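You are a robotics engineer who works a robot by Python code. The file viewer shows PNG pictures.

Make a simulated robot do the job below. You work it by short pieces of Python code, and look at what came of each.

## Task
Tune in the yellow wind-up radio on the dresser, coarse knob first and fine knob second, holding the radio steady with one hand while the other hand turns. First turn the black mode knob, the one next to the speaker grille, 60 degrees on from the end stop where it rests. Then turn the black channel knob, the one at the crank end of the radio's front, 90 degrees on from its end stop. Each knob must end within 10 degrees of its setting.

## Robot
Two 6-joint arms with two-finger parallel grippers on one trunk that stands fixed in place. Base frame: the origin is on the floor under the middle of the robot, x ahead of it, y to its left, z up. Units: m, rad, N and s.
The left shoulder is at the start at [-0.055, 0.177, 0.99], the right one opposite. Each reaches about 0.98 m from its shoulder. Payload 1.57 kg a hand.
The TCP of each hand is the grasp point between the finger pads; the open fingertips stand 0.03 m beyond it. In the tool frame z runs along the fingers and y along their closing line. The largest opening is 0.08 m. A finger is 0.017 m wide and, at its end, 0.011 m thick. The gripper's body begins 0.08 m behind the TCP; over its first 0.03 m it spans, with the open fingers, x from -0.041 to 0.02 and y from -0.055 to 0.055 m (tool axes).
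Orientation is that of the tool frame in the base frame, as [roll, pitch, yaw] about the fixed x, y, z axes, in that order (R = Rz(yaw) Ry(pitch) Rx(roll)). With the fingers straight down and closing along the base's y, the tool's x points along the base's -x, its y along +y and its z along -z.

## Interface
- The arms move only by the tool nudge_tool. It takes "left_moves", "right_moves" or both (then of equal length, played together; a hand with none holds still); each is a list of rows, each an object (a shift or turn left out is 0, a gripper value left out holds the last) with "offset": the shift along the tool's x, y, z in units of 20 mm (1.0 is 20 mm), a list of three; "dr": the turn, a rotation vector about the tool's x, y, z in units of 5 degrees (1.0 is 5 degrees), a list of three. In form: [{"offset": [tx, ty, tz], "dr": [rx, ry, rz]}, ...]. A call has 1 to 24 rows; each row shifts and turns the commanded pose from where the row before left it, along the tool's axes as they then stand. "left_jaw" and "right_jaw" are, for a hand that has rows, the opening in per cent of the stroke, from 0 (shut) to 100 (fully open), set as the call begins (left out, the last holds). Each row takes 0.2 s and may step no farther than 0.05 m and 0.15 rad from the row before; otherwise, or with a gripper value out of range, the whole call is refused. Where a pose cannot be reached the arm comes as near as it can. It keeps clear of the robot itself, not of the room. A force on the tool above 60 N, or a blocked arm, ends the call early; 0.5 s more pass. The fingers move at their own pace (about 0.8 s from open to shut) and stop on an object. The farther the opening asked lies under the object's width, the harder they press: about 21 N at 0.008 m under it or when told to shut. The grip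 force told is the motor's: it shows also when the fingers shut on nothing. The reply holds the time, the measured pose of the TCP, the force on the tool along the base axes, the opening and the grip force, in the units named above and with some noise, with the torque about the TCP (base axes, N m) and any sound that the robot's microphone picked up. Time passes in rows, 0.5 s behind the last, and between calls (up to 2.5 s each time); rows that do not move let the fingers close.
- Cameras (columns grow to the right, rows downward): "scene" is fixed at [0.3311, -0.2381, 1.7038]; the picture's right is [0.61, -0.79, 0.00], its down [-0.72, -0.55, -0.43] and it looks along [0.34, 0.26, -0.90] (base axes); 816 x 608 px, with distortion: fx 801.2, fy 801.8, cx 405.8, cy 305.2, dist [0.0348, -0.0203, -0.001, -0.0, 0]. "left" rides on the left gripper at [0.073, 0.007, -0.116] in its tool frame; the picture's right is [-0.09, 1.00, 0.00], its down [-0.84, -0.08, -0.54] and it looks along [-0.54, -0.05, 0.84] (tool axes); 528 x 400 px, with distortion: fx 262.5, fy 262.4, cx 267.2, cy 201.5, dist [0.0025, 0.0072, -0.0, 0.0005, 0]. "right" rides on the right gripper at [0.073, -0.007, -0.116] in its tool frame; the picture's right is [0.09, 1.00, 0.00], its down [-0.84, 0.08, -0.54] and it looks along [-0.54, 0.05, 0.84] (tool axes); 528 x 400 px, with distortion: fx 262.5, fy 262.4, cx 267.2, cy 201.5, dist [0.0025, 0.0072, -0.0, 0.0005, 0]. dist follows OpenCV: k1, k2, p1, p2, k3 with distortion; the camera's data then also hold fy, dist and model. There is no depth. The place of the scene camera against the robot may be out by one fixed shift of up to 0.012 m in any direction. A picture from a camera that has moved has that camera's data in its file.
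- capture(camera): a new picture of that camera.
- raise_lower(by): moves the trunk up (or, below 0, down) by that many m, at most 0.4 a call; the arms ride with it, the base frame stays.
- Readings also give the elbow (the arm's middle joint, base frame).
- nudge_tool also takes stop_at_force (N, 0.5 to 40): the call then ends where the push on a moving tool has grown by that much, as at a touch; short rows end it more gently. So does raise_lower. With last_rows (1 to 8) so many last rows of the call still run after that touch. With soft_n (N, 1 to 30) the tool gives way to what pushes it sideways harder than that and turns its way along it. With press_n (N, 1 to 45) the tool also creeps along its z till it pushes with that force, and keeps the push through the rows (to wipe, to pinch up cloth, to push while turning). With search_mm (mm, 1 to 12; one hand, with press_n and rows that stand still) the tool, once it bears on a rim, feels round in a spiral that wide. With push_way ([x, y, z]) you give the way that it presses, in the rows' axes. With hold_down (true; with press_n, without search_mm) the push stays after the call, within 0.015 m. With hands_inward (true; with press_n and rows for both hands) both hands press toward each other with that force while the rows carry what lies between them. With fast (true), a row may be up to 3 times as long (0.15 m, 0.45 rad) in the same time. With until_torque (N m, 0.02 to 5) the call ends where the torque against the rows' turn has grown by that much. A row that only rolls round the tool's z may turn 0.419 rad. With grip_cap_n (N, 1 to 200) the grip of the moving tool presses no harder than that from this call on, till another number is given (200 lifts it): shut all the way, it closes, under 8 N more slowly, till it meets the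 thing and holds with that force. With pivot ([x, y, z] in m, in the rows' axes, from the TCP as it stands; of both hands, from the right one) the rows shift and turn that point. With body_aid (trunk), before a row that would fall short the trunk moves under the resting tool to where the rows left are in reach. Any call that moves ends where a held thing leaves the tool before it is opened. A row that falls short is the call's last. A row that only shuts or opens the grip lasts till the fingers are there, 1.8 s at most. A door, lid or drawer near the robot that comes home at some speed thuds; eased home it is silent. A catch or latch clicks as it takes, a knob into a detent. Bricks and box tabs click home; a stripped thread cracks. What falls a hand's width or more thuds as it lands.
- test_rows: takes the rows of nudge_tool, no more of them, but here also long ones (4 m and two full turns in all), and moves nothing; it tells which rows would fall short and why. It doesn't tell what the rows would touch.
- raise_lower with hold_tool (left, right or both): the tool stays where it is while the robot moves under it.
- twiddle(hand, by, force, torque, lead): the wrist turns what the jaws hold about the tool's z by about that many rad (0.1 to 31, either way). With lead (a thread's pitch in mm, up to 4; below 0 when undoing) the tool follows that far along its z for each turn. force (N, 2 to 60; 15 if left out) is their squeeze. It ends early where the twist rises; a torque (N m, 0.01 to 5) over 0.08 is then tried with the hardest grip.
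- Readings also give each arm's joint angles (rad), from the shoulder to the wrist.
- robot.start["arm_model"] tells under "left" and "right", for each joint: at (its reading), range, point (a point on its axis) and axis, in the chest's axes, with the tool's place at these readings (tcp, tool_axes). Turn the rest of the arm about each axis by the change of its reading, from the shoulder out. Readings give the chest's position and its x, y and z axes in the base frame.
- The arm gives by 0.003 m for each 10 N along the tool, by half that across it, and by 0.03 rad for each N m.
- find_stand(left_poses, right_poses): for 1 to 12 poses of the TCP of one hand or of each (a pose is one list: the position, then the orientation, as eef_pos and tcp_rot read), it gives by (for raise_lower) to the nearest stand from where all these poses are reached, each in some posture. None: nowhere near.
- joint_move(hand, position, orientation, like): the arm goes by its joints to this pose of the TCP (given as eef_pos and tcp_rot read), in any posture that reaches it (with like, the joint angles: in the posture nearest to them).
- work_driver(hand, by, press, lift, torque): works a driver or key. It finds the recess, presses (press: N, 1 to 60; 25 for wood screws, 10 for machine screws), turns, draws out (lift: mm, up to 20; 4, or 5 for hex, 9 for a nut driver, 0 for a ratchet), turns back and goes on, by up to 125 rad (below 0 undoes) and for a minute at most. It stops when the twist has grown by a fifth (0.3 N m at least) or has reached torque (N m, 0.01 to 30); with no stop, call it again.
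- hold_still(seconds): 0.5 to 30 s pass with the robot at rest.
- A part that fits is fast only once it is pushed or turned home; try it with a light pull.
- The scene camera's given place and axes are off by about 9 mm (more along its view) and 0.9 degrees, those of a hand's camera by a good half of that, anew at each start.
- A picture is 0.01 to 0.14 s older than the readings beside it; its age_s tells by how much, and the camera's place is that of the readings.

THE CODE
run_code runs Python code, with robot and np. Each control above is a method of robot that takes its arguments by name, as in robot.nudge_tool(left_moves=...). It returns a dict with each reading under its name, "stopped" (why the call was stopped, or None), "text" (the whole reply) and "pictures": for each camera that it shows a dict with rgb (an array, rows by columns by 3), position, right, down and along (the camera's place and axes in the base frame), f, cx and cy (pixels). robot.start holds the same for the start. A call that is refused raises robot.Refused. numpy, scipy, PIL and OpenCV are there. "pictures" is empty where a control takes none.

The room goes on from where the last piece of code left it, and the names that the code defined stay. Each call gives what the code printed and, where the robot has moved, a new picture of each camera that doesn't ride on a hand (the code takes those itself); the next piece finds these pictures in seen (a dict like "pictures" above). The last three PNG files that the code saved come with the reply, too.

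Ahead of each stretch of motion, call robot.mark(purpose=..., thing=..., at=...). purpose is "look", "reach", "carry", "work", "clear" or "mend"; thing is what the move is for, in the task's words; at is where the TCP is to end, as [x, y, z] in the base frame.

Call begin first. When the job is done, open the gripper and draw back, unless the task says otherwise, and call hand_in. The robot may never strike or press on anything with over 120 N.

Request:
begin()

```text
The code runs in /workdir/runs/start0.
time: 0.0
left_eef_pos: [0.4699, 0.0852, 1.0913]
left_tcp_rot: [3.141, 0.001, -3.14]
left_ft_force: [0.2, -0.5, -0.4]
left_wrist_torque: [0.0, -0.01, -0.02]
left_grip_width: 0.0801
left_gripper_force: 0.0
left_joint angles: [-0.19, 0.208, 0.0, 1.388, -0.028, 1.429, 0.192]
left_elbow: [0.0623, 0.1609, 1.3145]
right_eef_pos: [0.4931, -0.3269, 1.0848]
right_tcp_rot: [-3.142, 0.0, -3.141]
right_ft_force: [-0.5, 0.0, -0.4]
right_wrist_torque: [-0.02, 0.01, -0.01]
right_grip_width: 0.0802
right_gripper_force: 0.0
right_joint angles: [0.293, 0.325, 0.0, 1.363, 0.042, 1.433, -0.295]
right_elbow: [0.0964, -0.2063, 1.2975]
trunk travel left (down, up): [-0.273, 0.055]
chest position: [-0.0851, -0.0006, 0.9942]
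chest axes: [[0.9896, 0.0, -0.1436], [0.0, 1.0, 0.0], [0.1436, 0.0, 0.9896]]
at 0 s; pictures: scene
```

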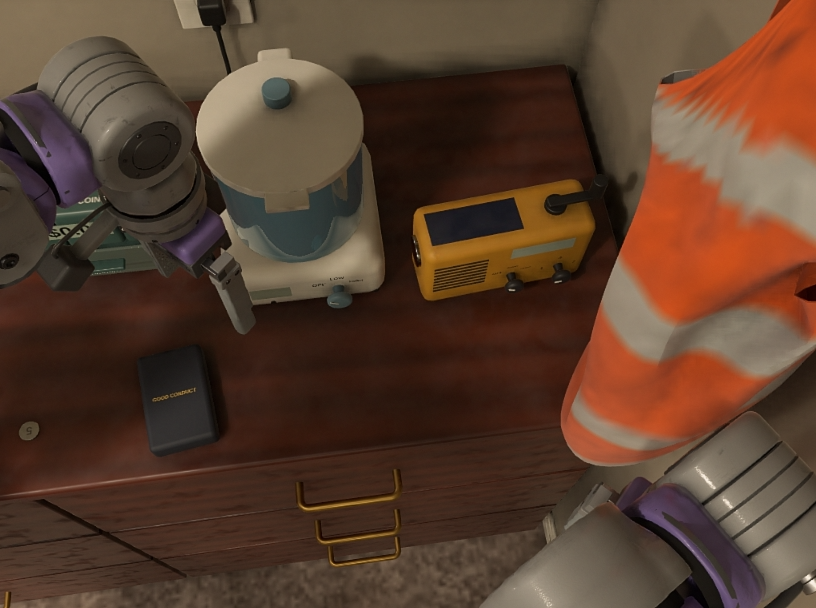

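```python
import numpy as np, cv2
from PIL import Image
print(robot.start.keys())
print(robot.start['arm_model'])
P={}
for c in ['scene','left','right']:
    r=robot.capture(camera=c)
    p=r['pictures'][c]
    P[c]=p
    print(c,{k:v for k,v in p.items() if k!='rgb'})
    Image.fromarray(p['rgb']).save(c+'0.png')
im=Image.fromarray(P['scene']['rgb']).crop((390,150,640,330)).resize((1250,900),Image.BICUBIC); im.save('crop.png')
```

```text
dict_keys(['stopped', 'text', 'time', 'left_eef_pos', 'left_tcp_rot', 'left_ft_force', 'left_wrist_torque', 'left_grip_width', 'left_gripper_force', 'left_joint angles', 'left_elbow', 'right_eef_pos', 'right_tcp_rot', 'right_ft_force', 'right_wrist_torque', 'right_grip_width', 'right_gripper_force', 'right_joint angles', 'right_elbow', 'trunk travel left (down, up)', 'chest position', 'chest axes', 'pictures', 'arm_model'])
{'left': {'at': [-0.19076, 0.207, 0.0, 1.38806, -0.02758, 1.42942, 0.19286], 'range': [[-2.25147, 2.25147], [-0.90757, 1.46608], [0.0, 0.0], [0.48869, 2.9147], [-2.86234, 2.86234], [-2.00713, 2.00713], [-3.00197, 3.00197]], 'point': [[0.03, 0.1766, -0.1619], [0.03, 0.1766, 0.0], [0.0508, 0.1725, 0.1008], [0.0992, 0.1632, 0.3359], [0.4051, 0.1041, 0.3935], [0.5033, 0.0851, 0.3935], [0.5126, 0.0851, 0.3291]], 'axis': [[0.0, 0.0, 1.0], [0.0, 0.0, 0.0], [0.0, 0.0, 0.0], [0.0, 0.0, 0.0], [-0.9819, 0.1897, 0.0], [0.1896, 0.9815, 0.0276], [-0.1436, -0.0001, 0.9896]], 'slides': [False, False, False, False, False, False, False], 'tcp': [0.5349, 0.0851, 0.1757], 'tool_axes': [[-0.9896, 0.0, -0.1436], [0.0, 1.0, 0.0001], [0.1436, 0.0001, -0.9896]]}, 'right': {'at': [0.29234, 0.32393, 0.0, 1.3631, 0.04189, 1.43257, -0.29531], 'range': [[-2.25147, 2.25147], [-0.90757, 1.46608], [0.0, 0.0], [0.48869, 2.9147], [-2.86234, 2.86234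], [-2.00713, 2.00713], [-3.00197, 3.00197]], 'point': [[0.03, -0.1766, -0.1619], [0.03, -0.1766, 0.0], [0.0614, -0.186, 0.0976], [0.1346, -0.2081, 0.3253], [0.4315, -0.2974, 0.3907], [0.5272, -0.3262, 0.3906], [0.5366, -0.3262, 0.3263]], 'axis': [[0.0, 0.0, -1.0], [0.0, 0.0, 0.0], [0.0, 0.0, 0.0], [0.0, 0.0, 0.0], [0.9576, -0.2883, 0.0], [0.288, 0.9567, 0.0419], [0.1438, 0.0, -0.9896]], 'slides': [False, False, False, False, False, False, False], 'tcp': [0.5589, -0.3262, 0.1729], 'tool_axes': [[-0.9896, 0.0, -0.1438], [0.0, 1.0, 0.0], [0.1438, 0.0, -0.9896]]}}
scene {'position': array([ 0.3311, -0.2381,  1.7038]), 'right': array([ 0.6104, -0.7921,  0.    ]), 'down': array([-0.716 , -0.5517, -0.4277]), 'along': array([ 0.3388,  0.261 , -0.9039]), 'f': 801.2, 'cx': 405.8, 'cy': 305.2, 'fy': 801.8, 'dist': array([ 0.0348, -0.0203, -0.001 , -0.    ,  0.    ]), 'model': 'radial', 'age_s': 0.047}
left {'position': array([0.3958, 0.0927, 1.2078]), 'right': array([ 0.0936,  0.9957, -0.0023]), 'down': array([ 0.8363, -0.0773,  0.5428]), 'along': array([ 0.5402, -0.0528, -0.8399]), 'f': 262.5, 'cx': 267.2, 'cy': 201.5, 'fy': 262.4, 'dist': array([ 0.0025,  0.0072, -0.    ,  0.0005,  0.    ]), 'model': 'radial', 'age_s': 0.044}
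right {'position': array([ 0.4201, -0.3343,  1.2013]), 'right': array([-0.0934,  0.9957, -0.    ]), 'down': array([0.8372, 0.0786, 0.5413]), 'along': array([ 0.5389,  0.0505, -0.8409]), 'f': 262.5, 'cx': 267.2, 'cy': 201.5, 'fy': 262.4, 'dist': array([ 0.0025,  0.0072, -0.    ,  0.0005,  0.    ]), 'model': 'radial', 'age_s': 0.032}
at 0 s; pictures: left0.png, right0.png, crop.png
```

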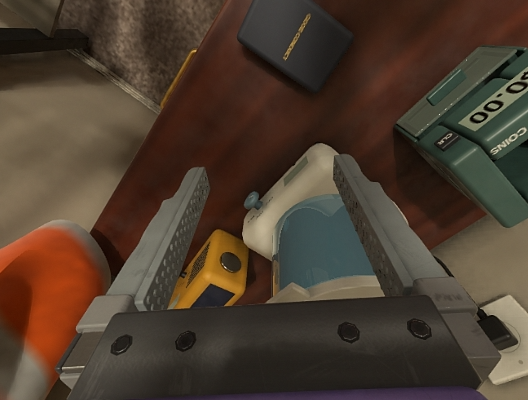

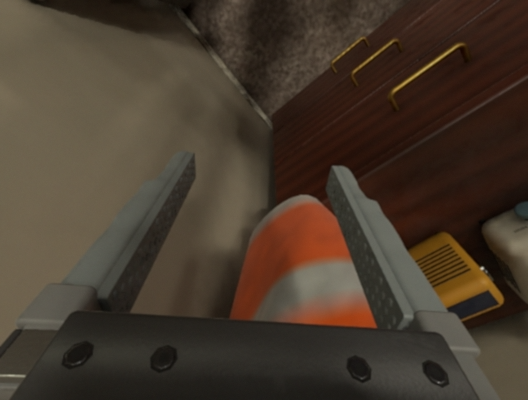

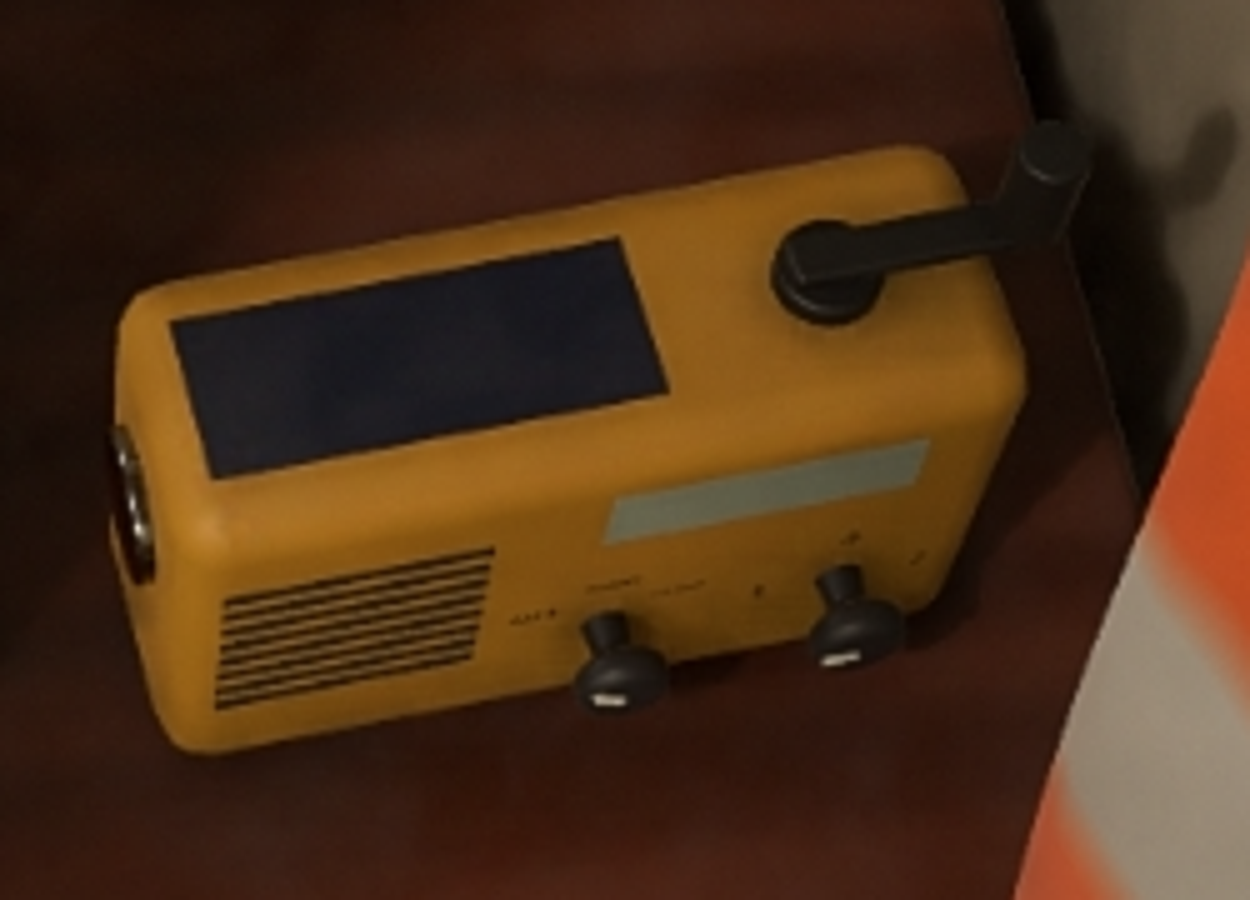

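```python
def ray(p,u,v):
    K=np.array([[p['f'],0,p['cx']],[0,p.get('fy',p['f']),p['cy']],[0,0,1]])
    x,y=cv2.undistortPoints(np.array([[[u,v]]],float),K,np.array(p['dist']))[0,0]
    d=np.array(p['along'])+x*np.array(p['right'])+y*np.array(p['down'])
    return np.array(p['position']),d/np.linalg.norm(d)
def proj(p,X):
    X=np.atleast_2d(np.array(X,float))-p['position']
    C=np.stack([X@p['right'],X@p['down'],X@p['along']],1)
    K=np.array([[p['f'],0,p['cx']],[0,p.get('fy',p['f']),p['cy']],[0,0,1]])
    return cv2.projectPoints(C,np.zeros(3),np.zeros(3),K,np.array(p['dist']))[0][:,0]
def tri(*obs):
    A=np.zeros((3,3));b=np.zeros(3);rs=[]
    for p,u,v in obs:
        o,d=ray(p,u,v);M=np.eye(3)-np.outer(d,d);A+=M;b+=M@o;rs.append((o,M))
    X=np.linalg.solve(A,b)
    return X,[np.linalg.norm(M@(X-o)) for o,M in rs]
def onz(p,u,v,z):
    o,d=ray(p,u,v);return o+d*(z-o[2])/d[2]
def crop(p,box,s,name,gamma=1.0,grid=10):
    a=(255*(p['rgb']/255.)**gamma).astype(np.uint8)
    x0,y0,x1,y1=box
    im=cv2.resize(a[y0:y1,x0:x1],None,fx=s,fy=s,interpolation=cv2.INTER_CUBIC)
    if grid:
        for x in range((x0//grid+1)*grid,x1,grid):
            X=int((x-x0+.5)*s);cv2.line(im,(X,0),(X,8),(0,255,255),1)
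            if x%(2*grid)==0: cv2.putText(im,str(x),(X-12,20),0,.4,(0,255,255),1)
        for y in range((y0//grid+1)*grid,y1,grid):
            Y=int((y-y0+.5)*s);cv2.line(im,(0,Y),(8,Y),(0,255,255),1)
            if y%(2*grid)==0: cv2.putText(im,str(y),(10,Y+4),0,.4,(0,255,255),1)
    Image.fromarray(im).save(name)
    return im
np.set_printoptions(precision=4,suppress=True)
def avgcap(c,n=8):
    ps=[robot.capture(camera=c)['pictures'][c] for i in range(n)]
    p=dict(ps[0]);p['rgb']=np.mean([q['rgb'] for q in ps],0).round().astype(np.uint8)
    for k in ['position','right','down','along']:
        p[k]=np.mean([q[k] for q in ps],0)
    return p
for c in P: P[c]=avgcap(c)
crop(P['left'],(150,130,350,320),5,'a.png',0.7)
crop(P['right'],(378,170,528,340),6,'b.png',0.7)
crop(P['scene'],(110,150,660,520),2.4,'c.png',0.7,20)
```

```text
at 0 s; pictures: a.png, b.png, c.png
```

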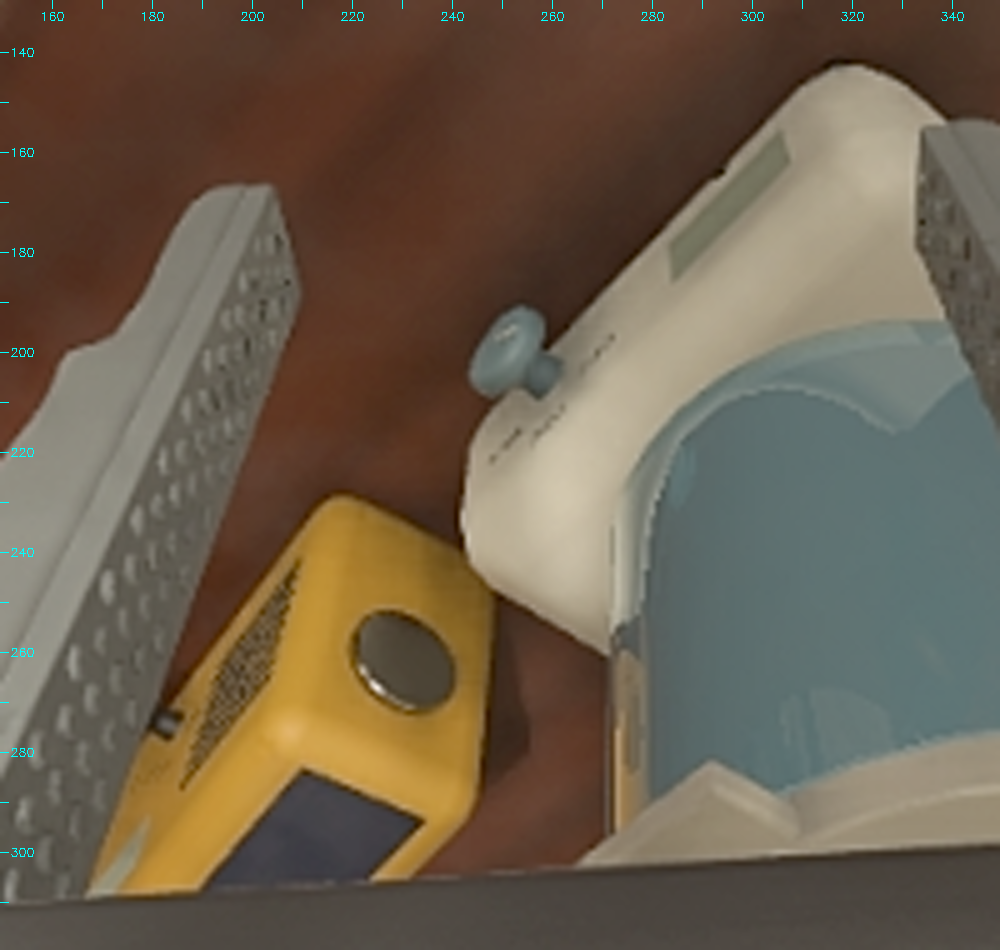

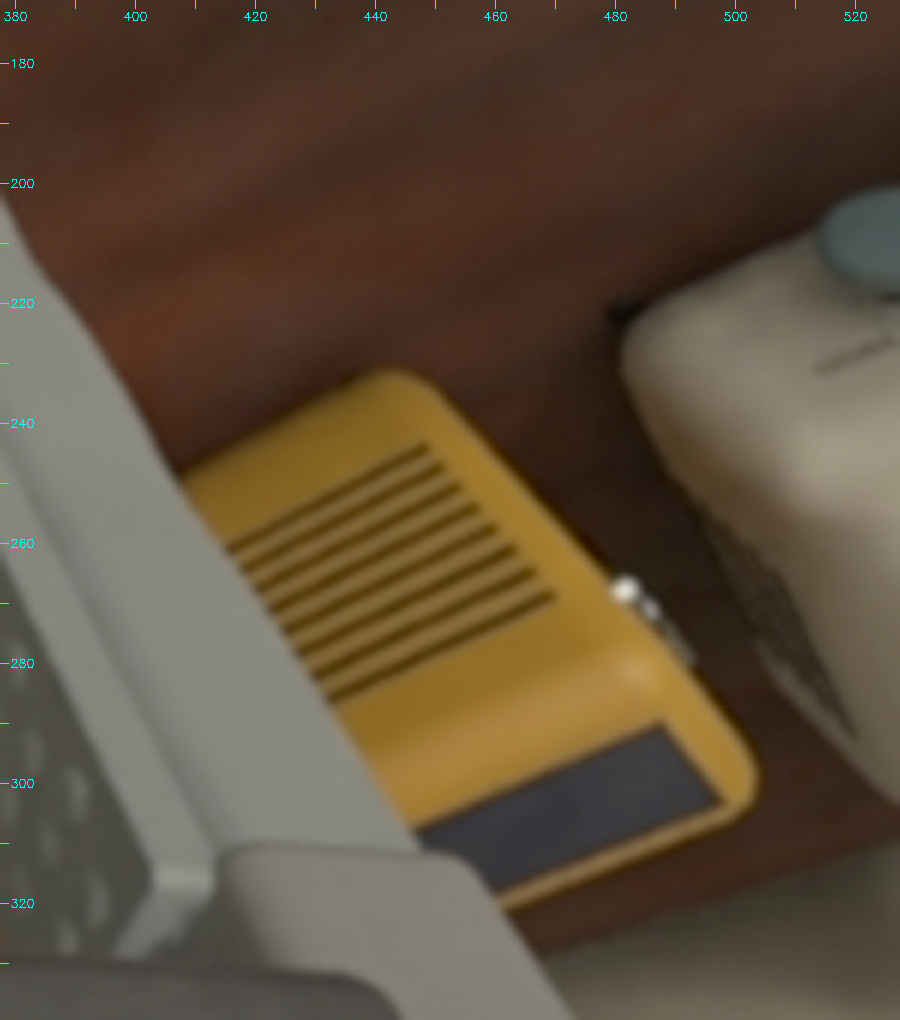

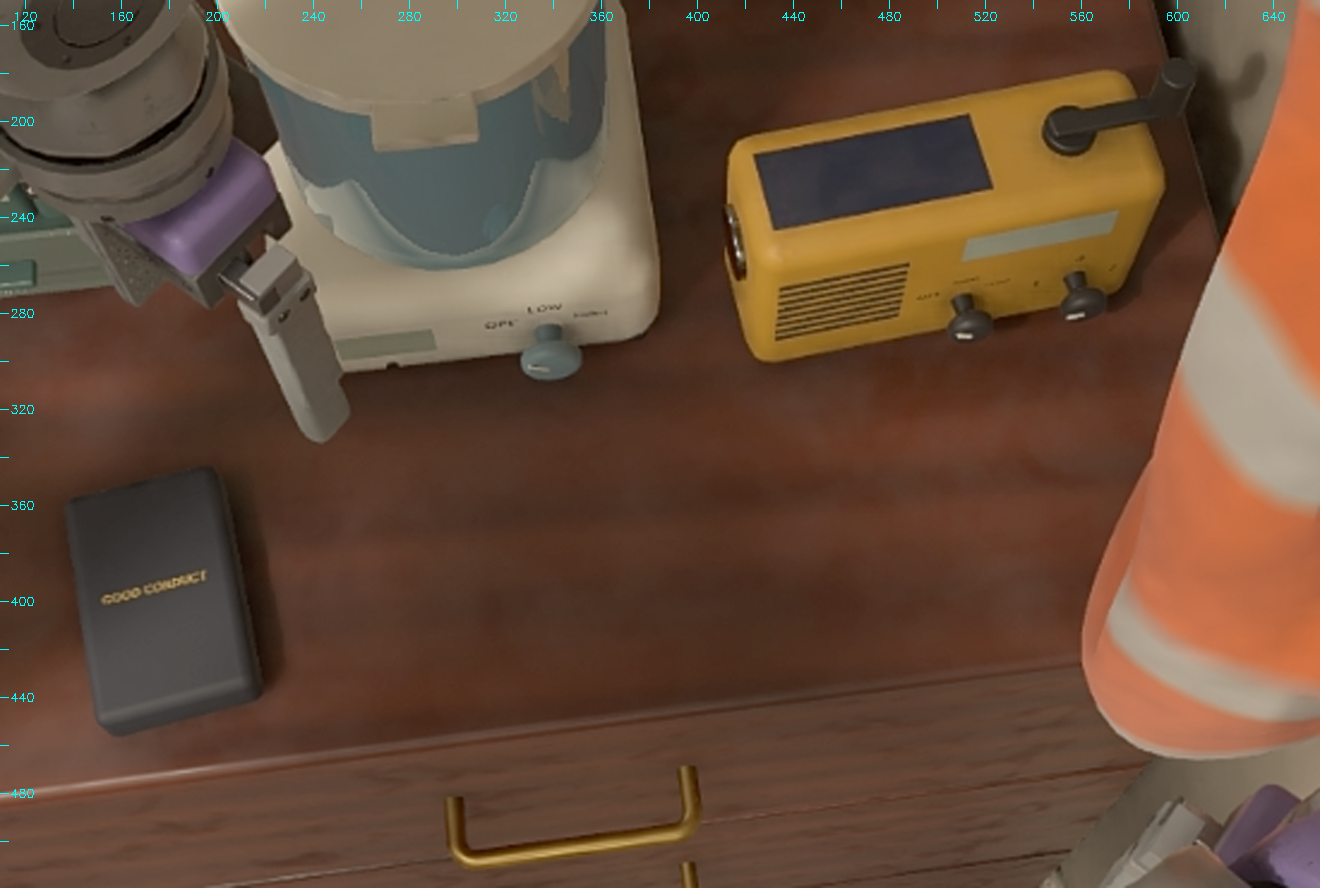

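```python
S,L,R_=P['scene'],P['left'],P['right']
F={'pFL':[(S,432.2,245.2),(L,210.2,283.5),(R_,487.8,289.6)],
'pBL':[(S,423.6,214.2),(L,234.3,294.2),(R_,498.3,303.2)],
'gBL':[(S,432.8,291.2),(L,210,241),(R_,448.8,243.8)],
'gTL':[(S,434.5,270),(L,204.5,263),(R_,470,268.6)],
}
for k,o in F.items():
    print(k,tri(*o),tri(o[1],o[2]),tri(o[0],o[1])[0],tri(o[0],o[2])[0])
crop(P['left'],(0,0,528,400),2.4,'a.png',0.6,20)
crop(P['right'],(0,0,528,400),2.4,'b.png',0.6,20)
crop(P['scene'],(0,0,816,608),1.7,'c.png',0.6,20)
```

```text
pFL (array([ 0.6797, -0.0103,  0.9672]), [np.float64(0.005363498094610689), np.float64(0.0036144606535989205), np.float64(0.003672269844425714)]) (array([ 0.6805, -0.0136,  0.9662]), [np.float64(0.0019583194922192953), np.float64(0.0019583194922190646)]) [ 0.6741 -0.009   0.9726] [ 0.6853 -0.0044  0.9614]
pBL (array([0.7051, 0.0193, 0.9672]), [np.float64(0.005950019241929737), np.float64(0.0037580133377012365), np.float64(0.004057926902726687)]) (array([0.7063, 0.0158, 0.9662]), [np.float64(0.002013692191799499), np.float64(0.0020136921917992276)]) [0.6984 0.0202 0.9733] [0.7109 0.0257 0.9616]
gBL (array([ 0.6686, -0.0226,  0.8908]), [np.float64(0.005589800992524754), np.float64(0.003463401016449581), np.float64(0.0038584750807308748)]) (array([ 0.6694, -0.0259,  0.8896]), [np.float64(0.0018886717362001026), np.float64(0.0018886717362001115)]) [ 0.6622 -0.021   0.8991] [ 0.6753 -0.0155  0.8813]
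gTL (array([ 0.6695, -0.0217,  0.9395]), [np.float64(0.005171393846312737), np.float64(0.004386508712654167), np.float64(0.004066180601776552)]) (array([ 0.6699, -0.0249,  0.9386]), [np.float64(0.003035204572280706), np.float64(0.003035204572280827)]) [ 0.6641 -0.0202  0.9444] [ 0.6752 -0.0161  0.934 ]
at 0 s; pictures: a.png, b.png, c.png
```

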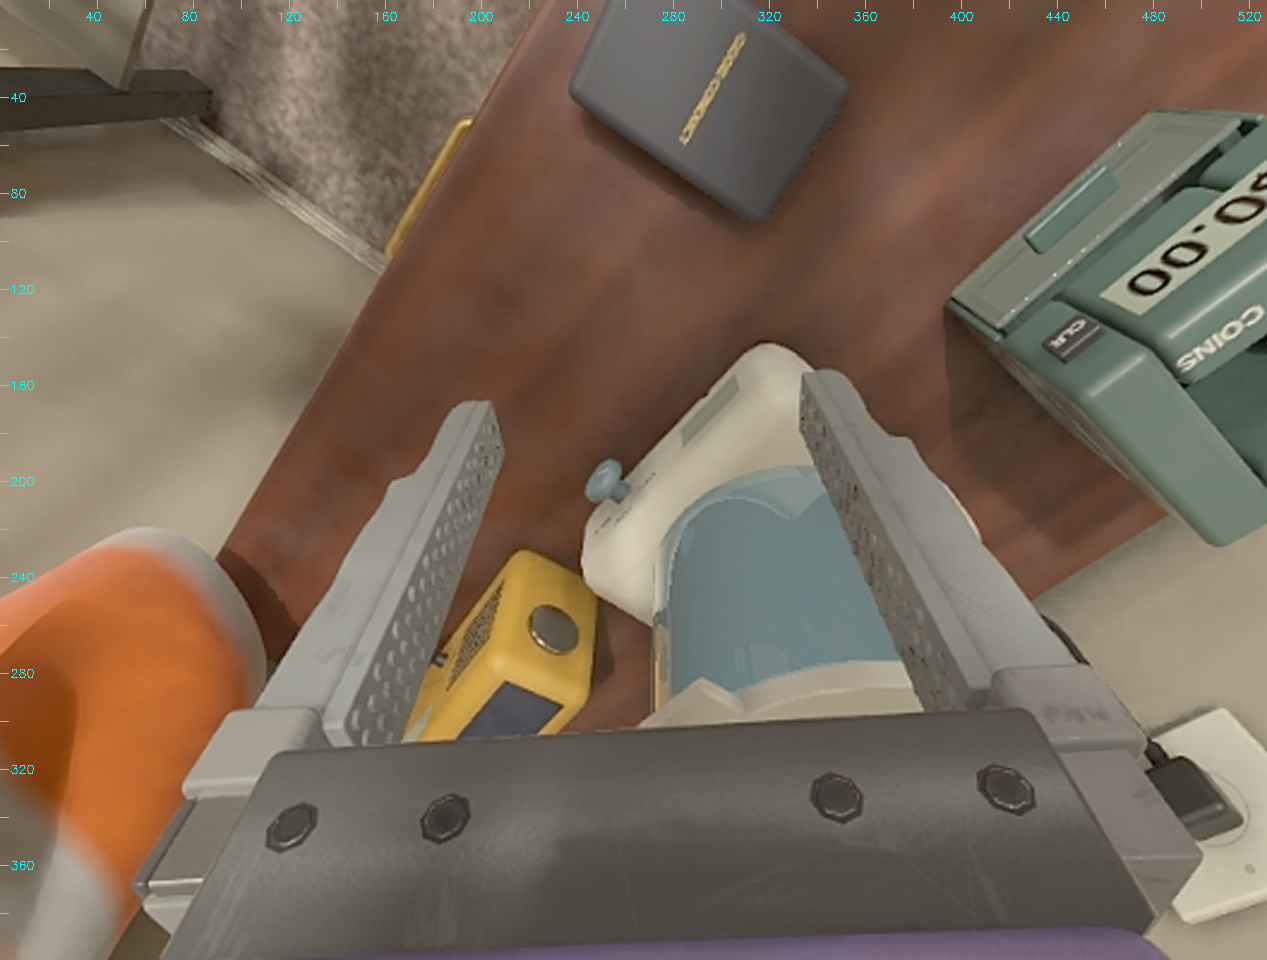

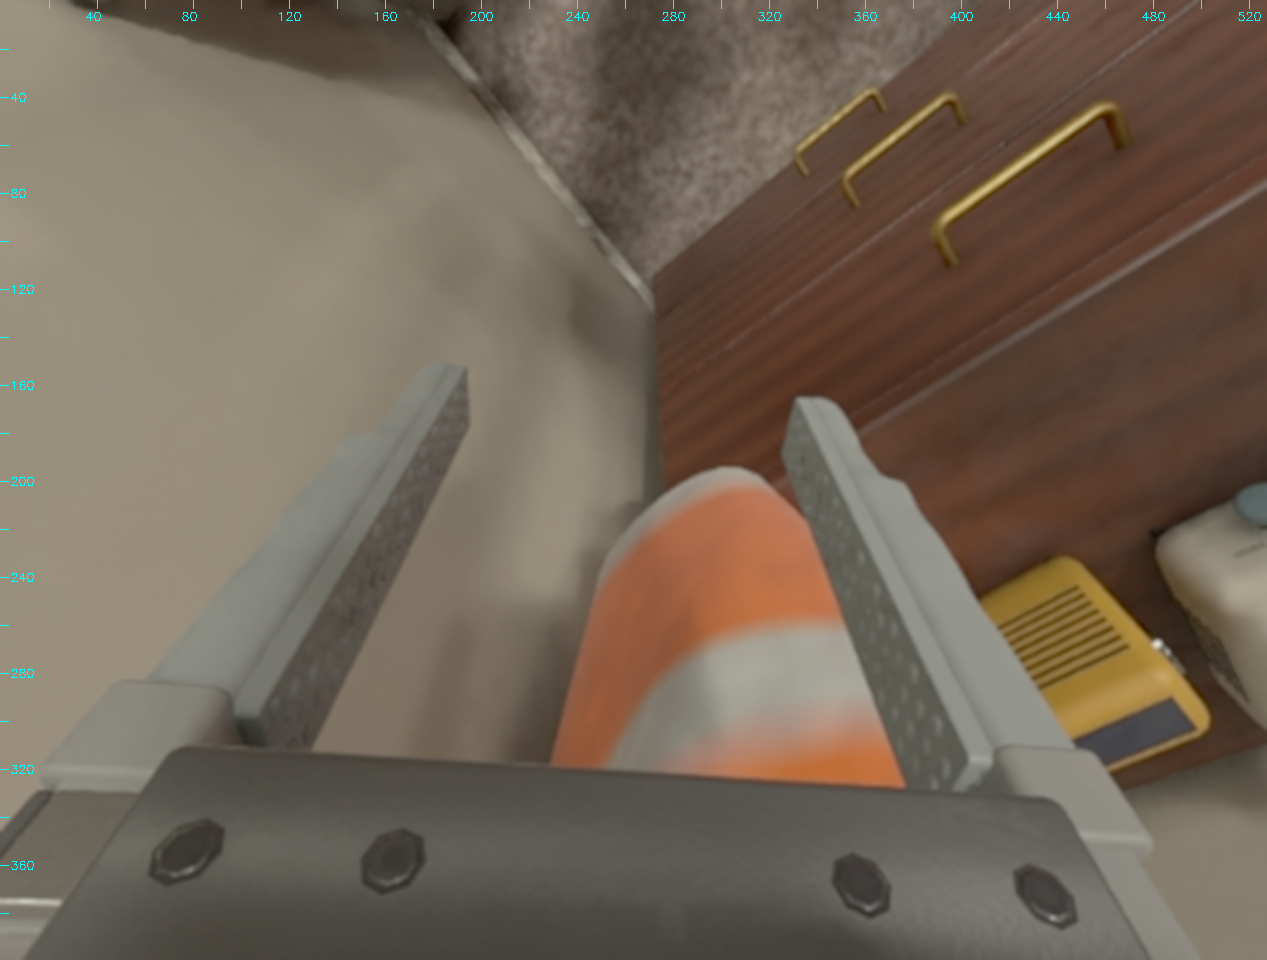

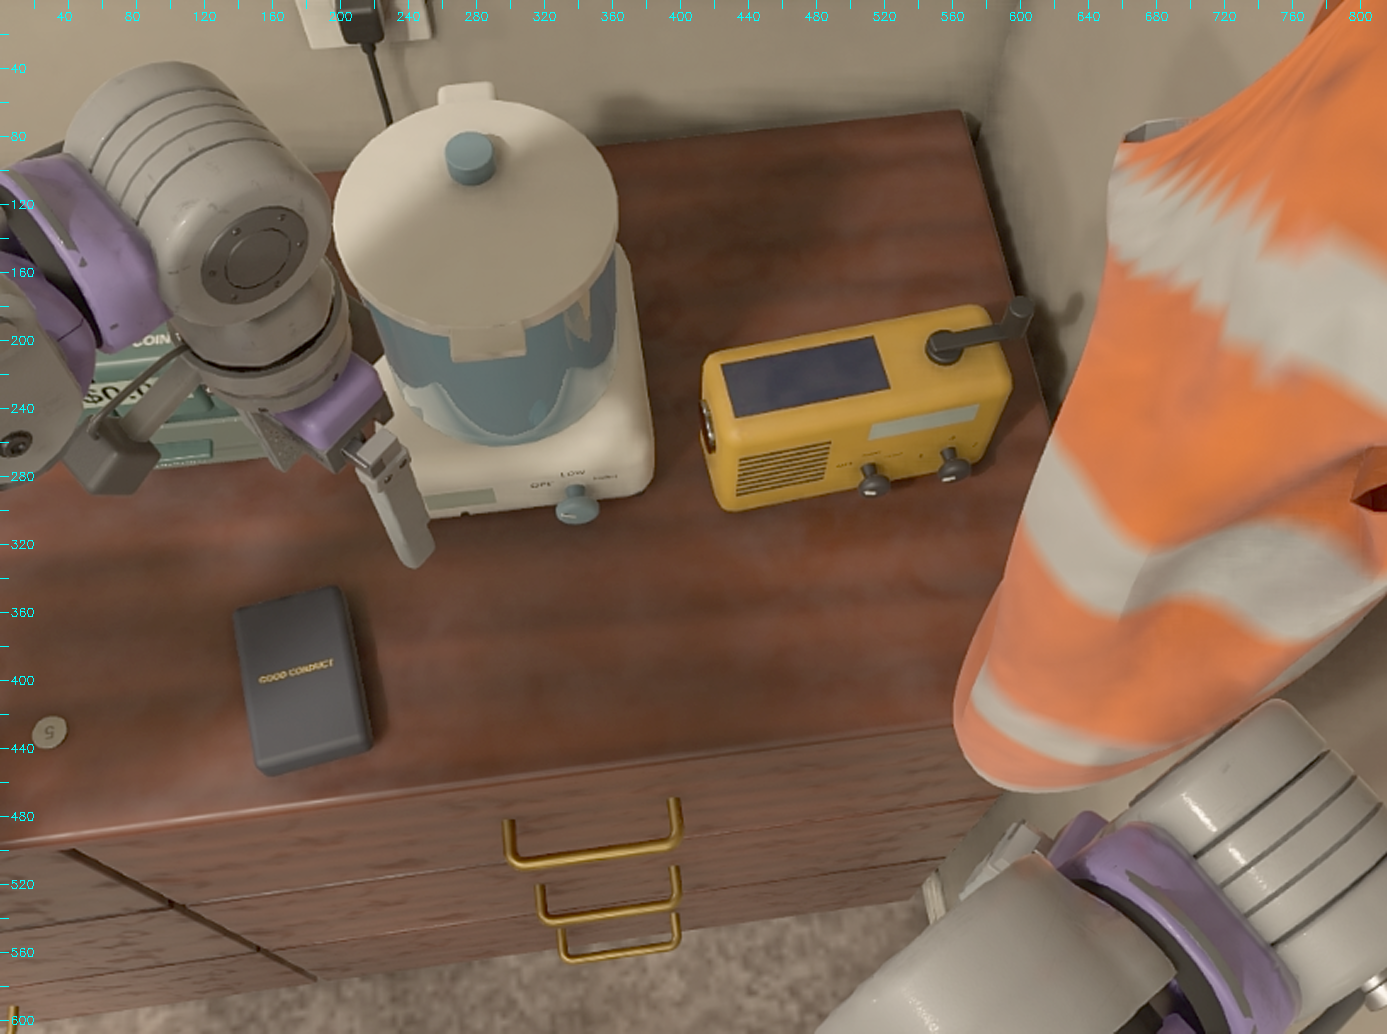

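```python
from scipy.optimize import least_squares
from scipy.spatial.transform import Rotation as Rot
F2={'pFL':[('scene',432.2,245.2),('left',210.2,283.5),('right',487.8,289.6)],
'pBL':[('scene',423.6,214.2),('left',234.3,294.2),('right',498.3,303.2)],
'gBL':[('scene',432.8,291.2),('left',210,241),('right',448.8,243.8)],
'gTL':[('scene',434.5,270),('left',204.5,263),('right',470,268.6)],
'hL':[('scene',301.5,507.5),('right',463.3,44),('left',192.5,51)],
'hR':[('scene',397.5,497),('right',390,95.5)],
'hLb':[('scene',299.2,483),('right',467.7,59)],
'hRb':[('scene',396,470),('right',396,109)],
'h2L':[('scene',320,542),('right',396.5,39.5)],
'h2R':[('scene',397,533),('right',351.5,74.5)],
'h3L':[('scene',331,564),('right',364.5,37)],
'h3R':[('scene',398,556),('right',331,63.5)],
'tG':[('scene',152,400.5),('left',309,13.5)],
'tT':[('scene',195.5,389.3),('left',283.5,59)],
'disp':[('scene',290,287),('left',284.3,185.2)],
}
def corr(p,x):
    q=dict(p);Rm=Rot.from_rotvec(x[3:]).as_matrix()
    q['position']=p['position']+x[:3]
    for k in ['right','down','along']:q[k]=Rm@p[k]
    return q
names=list(F2)
X0=np.array([tri(*[(P[c],u,v) for c,u,v in F2[k]])[0] for k in names])
cams=['scene','left','right']
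sig={'scene':[.006]*3+[.009]*3,'left':[.003]*3+[.005]*3,'right':[.003]*3+[.005]*3}
def res(x):
    Q={c:corr(P[c],x[6*i:6*i+6]) for i,c in enumerate(cams)}
    X=x[18:].reshape(-1,3);r=[]
    for k,Xk in zip(names,X):
        for c,u,v in F2[k]: r+=list((proj(Q[c],Xk)[0]-[u,v])/0.7)
    for i,c in enumerate(cams): r+=list(x[6*i:6*i+6]/sig[c])
    return np.array(r)
s=least_squares(res,np.r_[np.zeros(18),X0.ravel()],loss='soft_l1')
print(s.x[:18].reshape(3,6),np.abs(s.fun).max())
Q={c:corr(P[c],s.x[6*i:6*i+6]) for i,c in enumerate(cams)}
XX=dict(zip(names,s.x[18:].reshape(-1,3)))
for k in XX:print(k,XX[k])
zt=(XX['pFL'][2]+XX['pBL'][2])/2
S=Q['scene']
c4=np.array([onz(S,u,v,zt) for u,v in [(432.2,245.2),(423.6,214.2),(513.5,197.1),(523.3,228.1)]])
print(c4)
u_=(c4[3]-c4[0]+c4[2]-c4[1]);u_/=np.linalg.norm(u_);n_=np.cross([0,0,1],u_)
print(u_,n_,np.degrees(np.arctan2(n_[1],n_[0])))
O=c4[0].copy();O[2]=0
def loc(X): return np.array([(X-O)@u_,(X-O)@n_,X[2]])
def W(a,b,z): return O+a*u_+b*n_+np.array([0,0,z])
for k in XX:print(k,loc(XX[k]))
print([loc(c) for c in c4])
def onn(p,u,v,b):
    o,d=ray(p,u,v);return o+d*(b-(o-O)@n_)/(d@n_)
bf=(loc(XX['gBL'])[1]+loc(XX['gTL'])[1])/2
for nm,uv in dict(k1=(510.3,275),k2=(557.5,265.5),botL=(430,300.5),botR=(570,273)).items(): print(nm,loc(onn(S,*uv,bf)))
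print('vest bottom',[ (loc(t[0]),t[1]) for t in [tri((S,590,455),(Q['right'],303,196),(Q['left'],65,222))]])
crop(S,(490,230,600,310),11,'a.png',0.7,5)
```

```text
[[-0.0002 -0.006   0.0002 -0.0056 -0.0011  0.0001]
 [ 0.0001  0.0001  0.003  -0.0012  0.0015 -0.0007]
 [-0.      0.001  -0.0032 -0.0014 -0.0012  0.0005]] 1.6396742649021285
pFL [ 0.6805 -0.0147  0.9659]
pBL [0.7058 0.0151 0.9657]
gBL [ 0.6693 -0.0271  0.8894]
gTL [ 0.6702 -0.0262  0.9386]
hL [ 0.4091 -0.0315  0.7227]
hR [ 0.4909 -0.1148  0.7167]
hLb [ 0.4294 -0.0085  0.7154]
hRb [ 0.5161 -0.0919  0.7094]
h2L [ 0.4072 -0.0325  0.4741]
h2R [ 0.4889 -0.1139  0.4634]
h3L [ 0.4058 -0.0286  0.2197]
h3R [ 0.49   -0.1132  0.2066]
tG [0.3843 0.1356 0.879 ]
tT [0.4222 0.1072 0.88  ]
disp [0.5704 0.0985 0.902 ]
[[ 0.6805 -0.0147  0.9658]
 [ 0.7053  0.0155  0.9658]
 [ 0.7824 -0.0487  0.9658]
 [ 0.7566 -0.079   0.9658]]
[ 0.7662 -0.6426  0.    ] [ 0.6426  0.7662 -0.    ] 50.01493897385901
pFL [-0.     -0.      0.9659]
pBL [0.0002 0.0391 0.9657]
gBL [-0.0006 -0.0167  0.8894]
gTL [-0.0005 -0.0154  0.9386]
hL [-0.1972 -0.1873  0.7227]
hR [-0.081  -0.1986  0.7167]
hLb [-0.1964 -0.1566  0.7154]
hRb [-0.0763 -0.1648  0.7094]
h2L [-0.198  -0.1893  0.4741]
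h2R [-0.0831 -0.1992  0.4634]
h3L [-0.2015 -0.1872  0.2197]
h3R [-0.0826 -0.1979  0.2066]
tG [-0.3236 -0.0752  0.879 ]
tT [-0.2763 -0.0726  0.88  ]
disp [-0.1571  0.0159  0.902 ]
[array([0.    , 0.    , 0.9658]), array([-0.0003,  0.0391,  0.9658]), array([0.0999, 0.0394, 0.9658]), array([ 0.0996, -0.0003,  0.9658])]
k1 [ 0.0905 -0.0161  0.8906]
k2 [ 0.1465 -0.0161  0.8912]
botL [-0.0027 -0.0161  0.8646]
botR [ 0.1669 -0.0161  0.8643]
vest bottom [(array([ 0.1174, -0.2279,  0.8656]), [np.float64(0.004594456699222446), np.float64(0.0056215035480441196), np.float64(0.002250932088220563)])]
at 0 s; pictures: a.png
```

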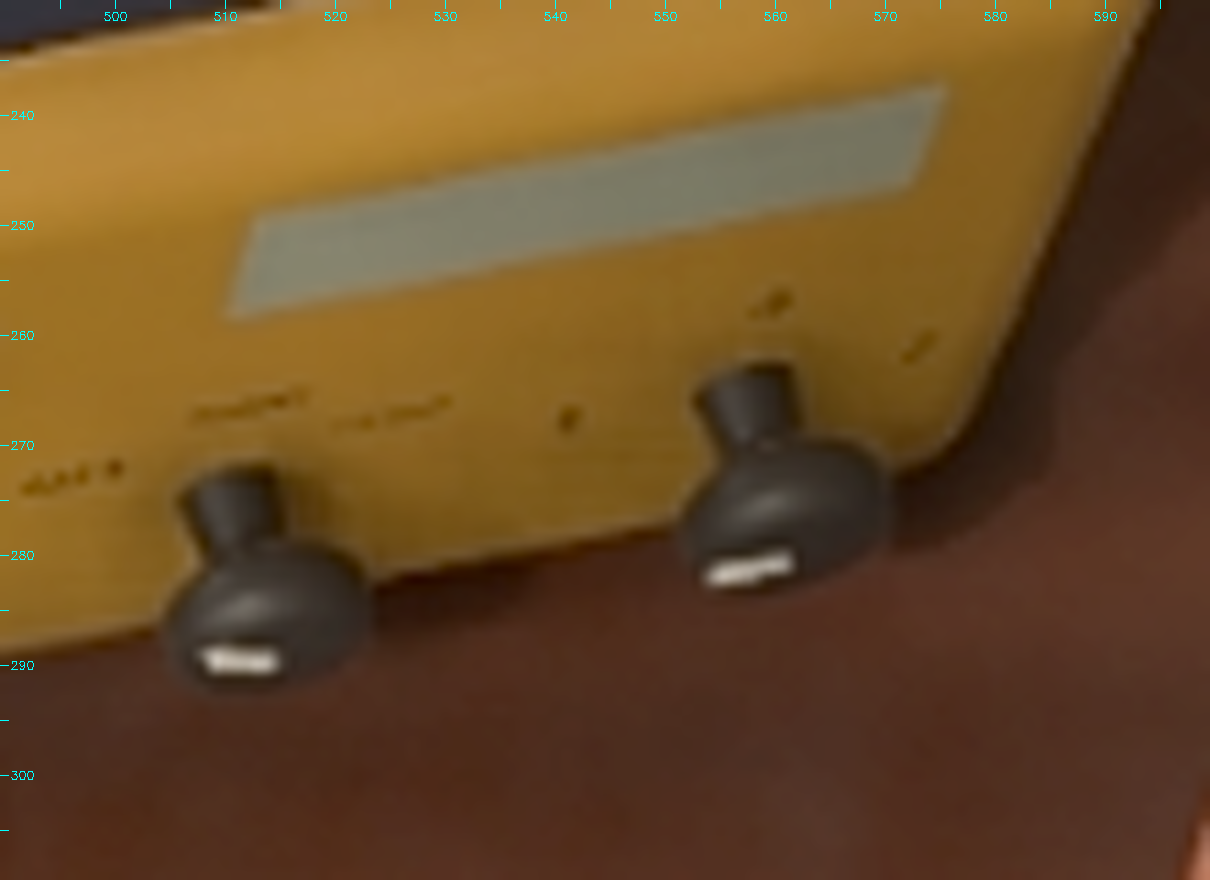

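```python
zd=0.860
print('dresser front',[loc(onz(S,u,v,zd)) for u,v in [(0,497),(230,470),(400,445),(555,426)]])
print('dresser right',[loc(onz(S,u,v,zd)) for u,v in [(565,65),(590,160),(617,247)]])
print('R front',[loc(onz(Q['right'],u,v,zd)) for u,v in [(360,178),(440,128),(525,78)]])
print('L front',[loc(onz(Q['left'],u,v,zd)) for u,v in [(226,0),(160,113),(90,229)]])
print('wall foot',[loc(onz(Q['right'],u,v,0.0)) for u,v in [(175,0),(272,120)]],[loc(onz(Q['left'],u,v,0.0)) for u,v in [(80,49),(160,107)]])
for c in Q: print(c,loc(Q[c]['position']))
polys={'scene':[(816,0),(780,0),(745,38),(700,68),(660,74),(652,120),(650,160),(620,255),(600,320),(575,380),(561,420),(568,448),(600,466),(660,459),(720,428),(816,400),(1400,400),(1400,-600),(816,-600)],
'left':[(-900,400),(0,249),(30,232),(57,220),(80,223),(100,243),(110,270),(110,285),(130,400),(200,1500),(-900,1500)],
'right':[(230,318),(250,238),(265,212),(290,197),(305,194),(322,200),(340,225),(365,270),(385,330),(600,1500),(0,1500)]}
A,B,Z=np.meshgrid(np.arange(-0.05,0.3,0.005),np.arange(-0.45,0.1,0.005),np.arange(0.8,1.45,0.01),indexing='ij')
pts=O+A.reshape(-1,1)*u_+B.reshape(-1,1)*n_+Z.reshape(-1,1)*np.array([0,0,1])
from matplotlib.path import Path
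import matplotlib;matplotlib.use('Agg');import matplotlib.pyplot as plt
ok=np.ones(len(pts),bool)
for c in polys:
    p=Q[c];X=pts-p['position'];zz=X@p['along']
    uv=np.stack([p['f']*(X@p['right'])/zz+p['cx'],p['f']*(X@p['down'])/zz+p['cy']],1)
    ok&=Path(polys[c]).contains_points(uv)|(zz<0.03)|((uv[:,1]>1400)&(c!='scene'))
H=ok.reshape(A.shape)
fig,ax=plt.subplots(2,4,figsize=(15,11))
for a,z in zip(ax.ravel(),[0.87,0.9,0.94,0.98,1.02,1.08,1.14,1.2]):
    k=int(round((z-0.8)/0.01));a.pcolormesh(A[:,:,k],B[:,:,k],H[:,:,k]);a.set_aspect('equal');a.set_title(z);a.grid()
    a.plot([-.012,.178,.178,-.012,-.012],[-.016,-.016,.055,.055,-.016],'r');a.plot([.0905,.1465],[-.032,-.032],'ro')
plt.tight_layout();plt.savefig('a.png',dpi=85)
```

```text
dresser front [array([-0.4889, -0.1392,  0.86  ]), array([-0.2541, -0.1625,  0.86  ]), array([-0.0727, -0.1747,  0.86  ]), array([ 0.0963, -0.1899,  0.86  ])]
dresser right [array([0.2556, 0.2898, 0.86  ]), array([0.2412, 0.1352, 0.86  ]), array([0.234 , 0.0076, 0.86  ])]
R front [array([ 0.0347, -0.1912,  0.86  ]), array([-0.0798, -0.1804,  0.86  ]), array([-0.1746, -0.168 ,  0.86  ])]
L front [array([-0.2848, -0.1538,  0.86  ]), array([-0.1338, -0.1667,  0.86  ]), array([ 0.118 , -0.1903,  0.86  ])]
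wall foot [array([ 0.1774, -0.7156,  0.    ]), array([ 0.2258, -0.1599, -0.    ])] [array([ 0.1875, -0.685 ,  0.    ]), array([ 0.2173, -0.3388,  0.    ])]
scene [-0.1204 -0.4004  1.704 ]
left [-0.2871 -0.1006  1.2108]
right [ 0.0052 -0.4115  1.1981]
Traceback (most recent call last):
  File "code5", line 14, in <module>
    from matplotlib.path import Path
ModuleNotFoundError: No module named 'matplotlib'
at 0 s; pictures: none, as the robot has not moved
```

```python
ok=np.ones(len(pts),bool)
for c in polys:
    p=Q[c];X=pts-p['position'];zz=X@p['along']
    uv=np.stack([p['f']*(X@p['right'])/zz+p['cx'],p['f']*(X@p['down'])/zz+p['cy']],1)
    m=np.zeros((3000,3000),np.uint8);cv2.fillPoly(m,[np.array(polys[c])+1000],1)
    ij=np.clip(np.nan_to_num(uv)+1000,0,2999).astype(int)
    ok&=(m[ij[:,1],ij[:,0]]>0)|(zz<0.03)|((uv[:,1]>1400)&(c!='scene'))
H=ok.reshape(A.shape)
VEST=pts[ok]
tiles=[]
for z in [0.87,0.9,0.94,0.98,1.02,1.08,1.14,1.2]:
    k=int(round((z-0.8)/0.01))
    im=np.repeat((H[:,:,k].T[::-1]*160).astype(np.uint8)[:,:,None],3,2)
    im=cv2.resize(im,None,fx=5,fy=5,interpolation=cv2.INTER_NEAREST)
    T=lambda a,b:(int((a+.05)*1000),int((0.1-b)*1000))
    cv2.rectangle(im,T(-.012,-.016),T(.178,.055),(255,200,0),1)
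    for a in [.0905,.1465]:cv2.circle(im,T(a,-.032),10,(255,0,0),1)
    cv2.line(im,T(-.05,-.177),T(.22,-.2),(255,100,100),1)
    cv2.line(im,T(.21,-.45),T(.26,.1),(100,255,100),1)
    for b in [-.1,-.2,-.3,-.4]:cv2.putText(im,str(b),T(-.05,b),0,.4,(0,255,255))
    for a in [0,.1,.2]:cv2.line(im,T(a,-.45),T(a,.1),(0,80,80),1)
    cv2.putText(im,str(z),(5,20),0,.6,(255,255,255));cv2.rectangle(im,(0,0),(im.shape[1]-1,im.shape[0]-1),(255,255,255))
    tiles.append(im)
Image.fromarray(np.vstack([np.hstack(tiles[:4]),np.hstack(tiles[4:])])).save('a.png')
st=robot.start
for k in ['left_eef_pos','right_eef_pos','left_elbow','right_elbow']:print(k,loc(np.array(st[k])))
print(loc(np.array([-.055,-.177,.99])),loc(np.array([-.055,.177,.99])))
```

```text
left_eef_pos [-0.2255 -0.0588  1.0913]
right_eef_pos [ 0.057  -0.3597  1.0848]
left_elbow [-0.5865 -0.2627  1.3145]
right_elbow [-0.3244 -0.5222  1.2975]
[-0.4592 -0.597   0.99  ] [-0.6867 -0.3258  0.99  ]
at 0 s; pictures: a.png
```

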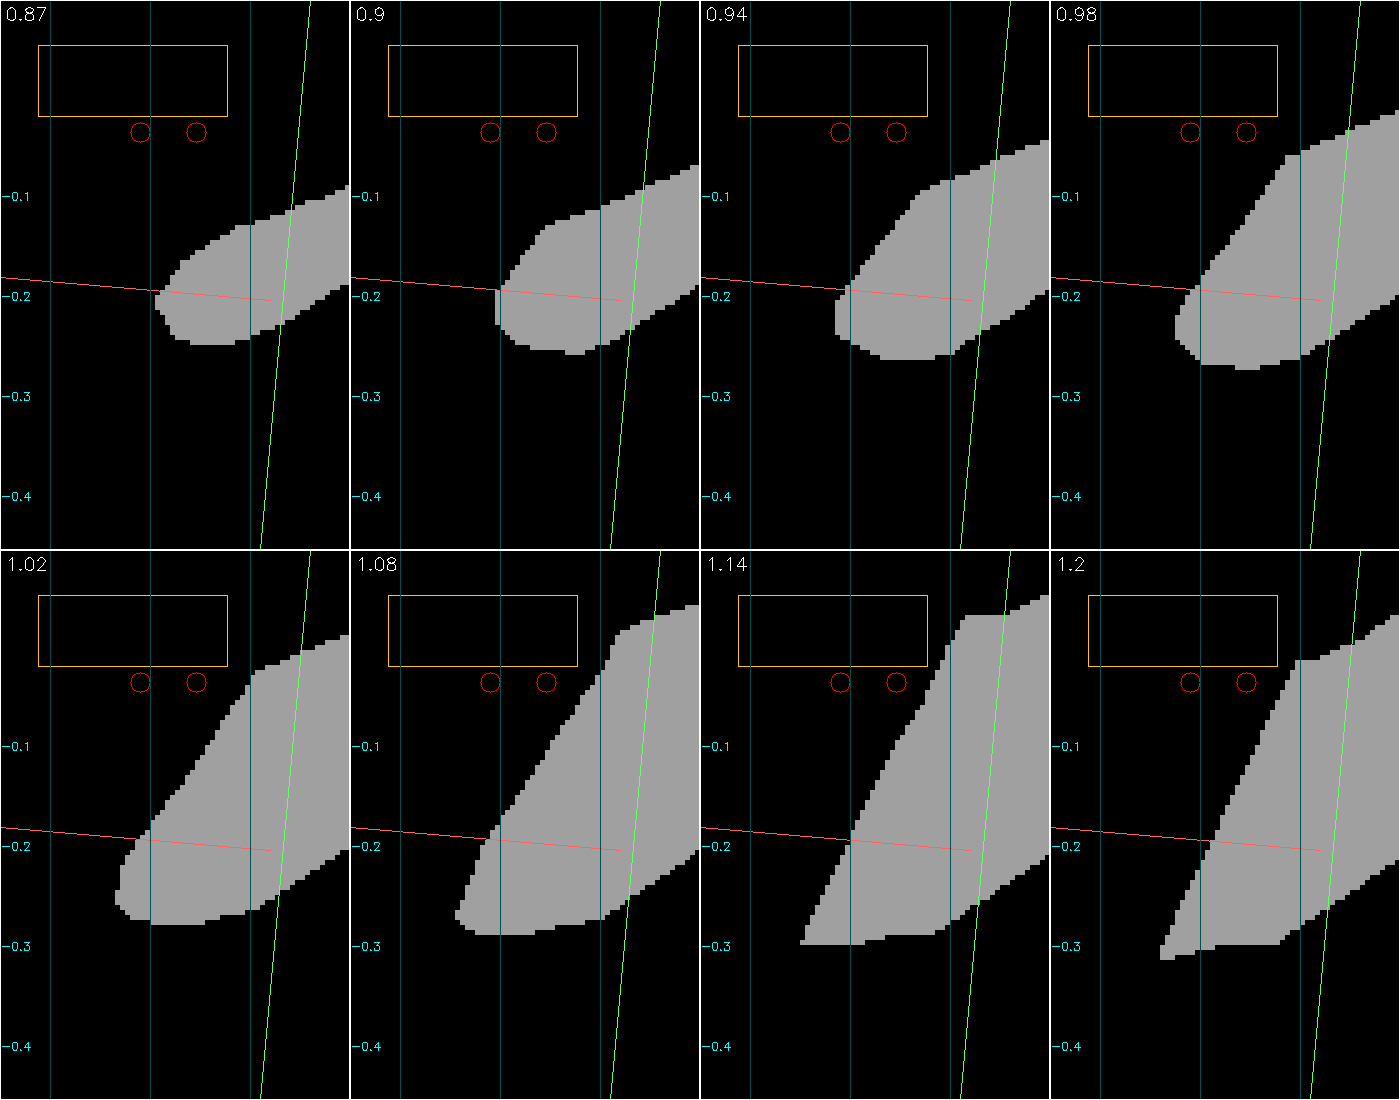

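```python
t=tri((S,266,212),(Q['left'],292,282.5));print(loc(t[0]),t[1])
zl=t[0][2]
for uv in [(197,135),(363,122),(280,58),(285,195),(309,209)]: print(uv,loc(onz(S,*uv,zl+0.008)))
t=tri((S,339,298),(Q['left'],251,200));print('bl knob',loc(t[0]),t[1])
for uv in [(383,270),(368,145),(375,290)]: print(uv,loc(onz(S,*uv,0.93)))
# hand overlay
def Rof(rpy): return Rot.from_euler('xyz',rpy).as_matrix()
pL=np.array(st['left_eef_pos']);RL=Rof(st['left_tcp_rot'])
sc=4
im=crop(S,(0,20,300,350),sc,'a.png',0.6,20)
def draw(im,p,pts,box,s,col=(0,255,0),closed=True):
    uv=(proj(p,pts)-[box[0],box[1]]+.5)*s
    cv2.polylines(im,[uv.round().astype(np.int32)],closed,col,1)
bx=(0,20)
th=np.linspace(0,2*np.pi,40)
for z,r in [(-.13,.04),(-.16,.04)]:
    draw(im,S,pL+np.c_[r*np.cos(th),r*np.sin(th),z+0*th]@RL.T,bx,sc)
for y in [-.045,0,.045]:
    draw(im,S,pL+np.c_[.04*np.cos(th),y+0*th,-.22+.04*np.sin(th)]@Rot.from_euler('z',0.19).as_matrix().T@RL.T,bx,sc,(255,0,0))
for z in [-.08,-.11]:
    draw(im,S,pL+np.array([[-.041,-.055,z],[.02,-.055,z],[.02,.055,z],[-.041,.055,z]])@RL.T,bx,sc,(255,255,0))
draw(im,S,pL+np.array([[-.0085,-.04,.03],[.0085,-.04,.03],[.0085,-.051,.03],[-.0085,-.051,.03]])@RL.T,bx,sc,(255,255,0))
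c=Q['left']
for dz in [0,-.025]:
    draw(im,S,np.array([c['position']+i*.021*c['right']+j*.021*c['down']+dz*c['along'] for i,j in [(-1,-1),(1,-1),(1,1),(-1,1)]]),bx,sc,(0,255,255))
Image.fromarray(im).save('a.png')
crop(S,(470,390,816,608),4,'b.png',0.6,20)
```

```text
[-0.159   0.0111  1.0686] [np.float64(0.00019498830780296348), np.float64(0.00019498830780296554)]
(197, 135) [-0.2104  0.1045  1.0766]
(363, 122) [-0.0524  0.0866  1.0766]
(280, 58) [-0.1187  0.1818  1.0766]
(285, 195) [-0.1388  0.0202  1.0766]
(309, 209) [-0.1197  0.0006  1.0766]
bl knob [-0.1061 -0.005   0.8926] [np.float64(0.0007727131444193101), np.float64(0.0007727131444194009)]
(383, 270) [-0.0536  0.0007  0.93  ]
(368, 145) [-0.0372  0.1665  0.93  ]
(375, 290) [-0.067  -0.0213  0.93  ]
at 0 s; pictures: a.png, b.png
```

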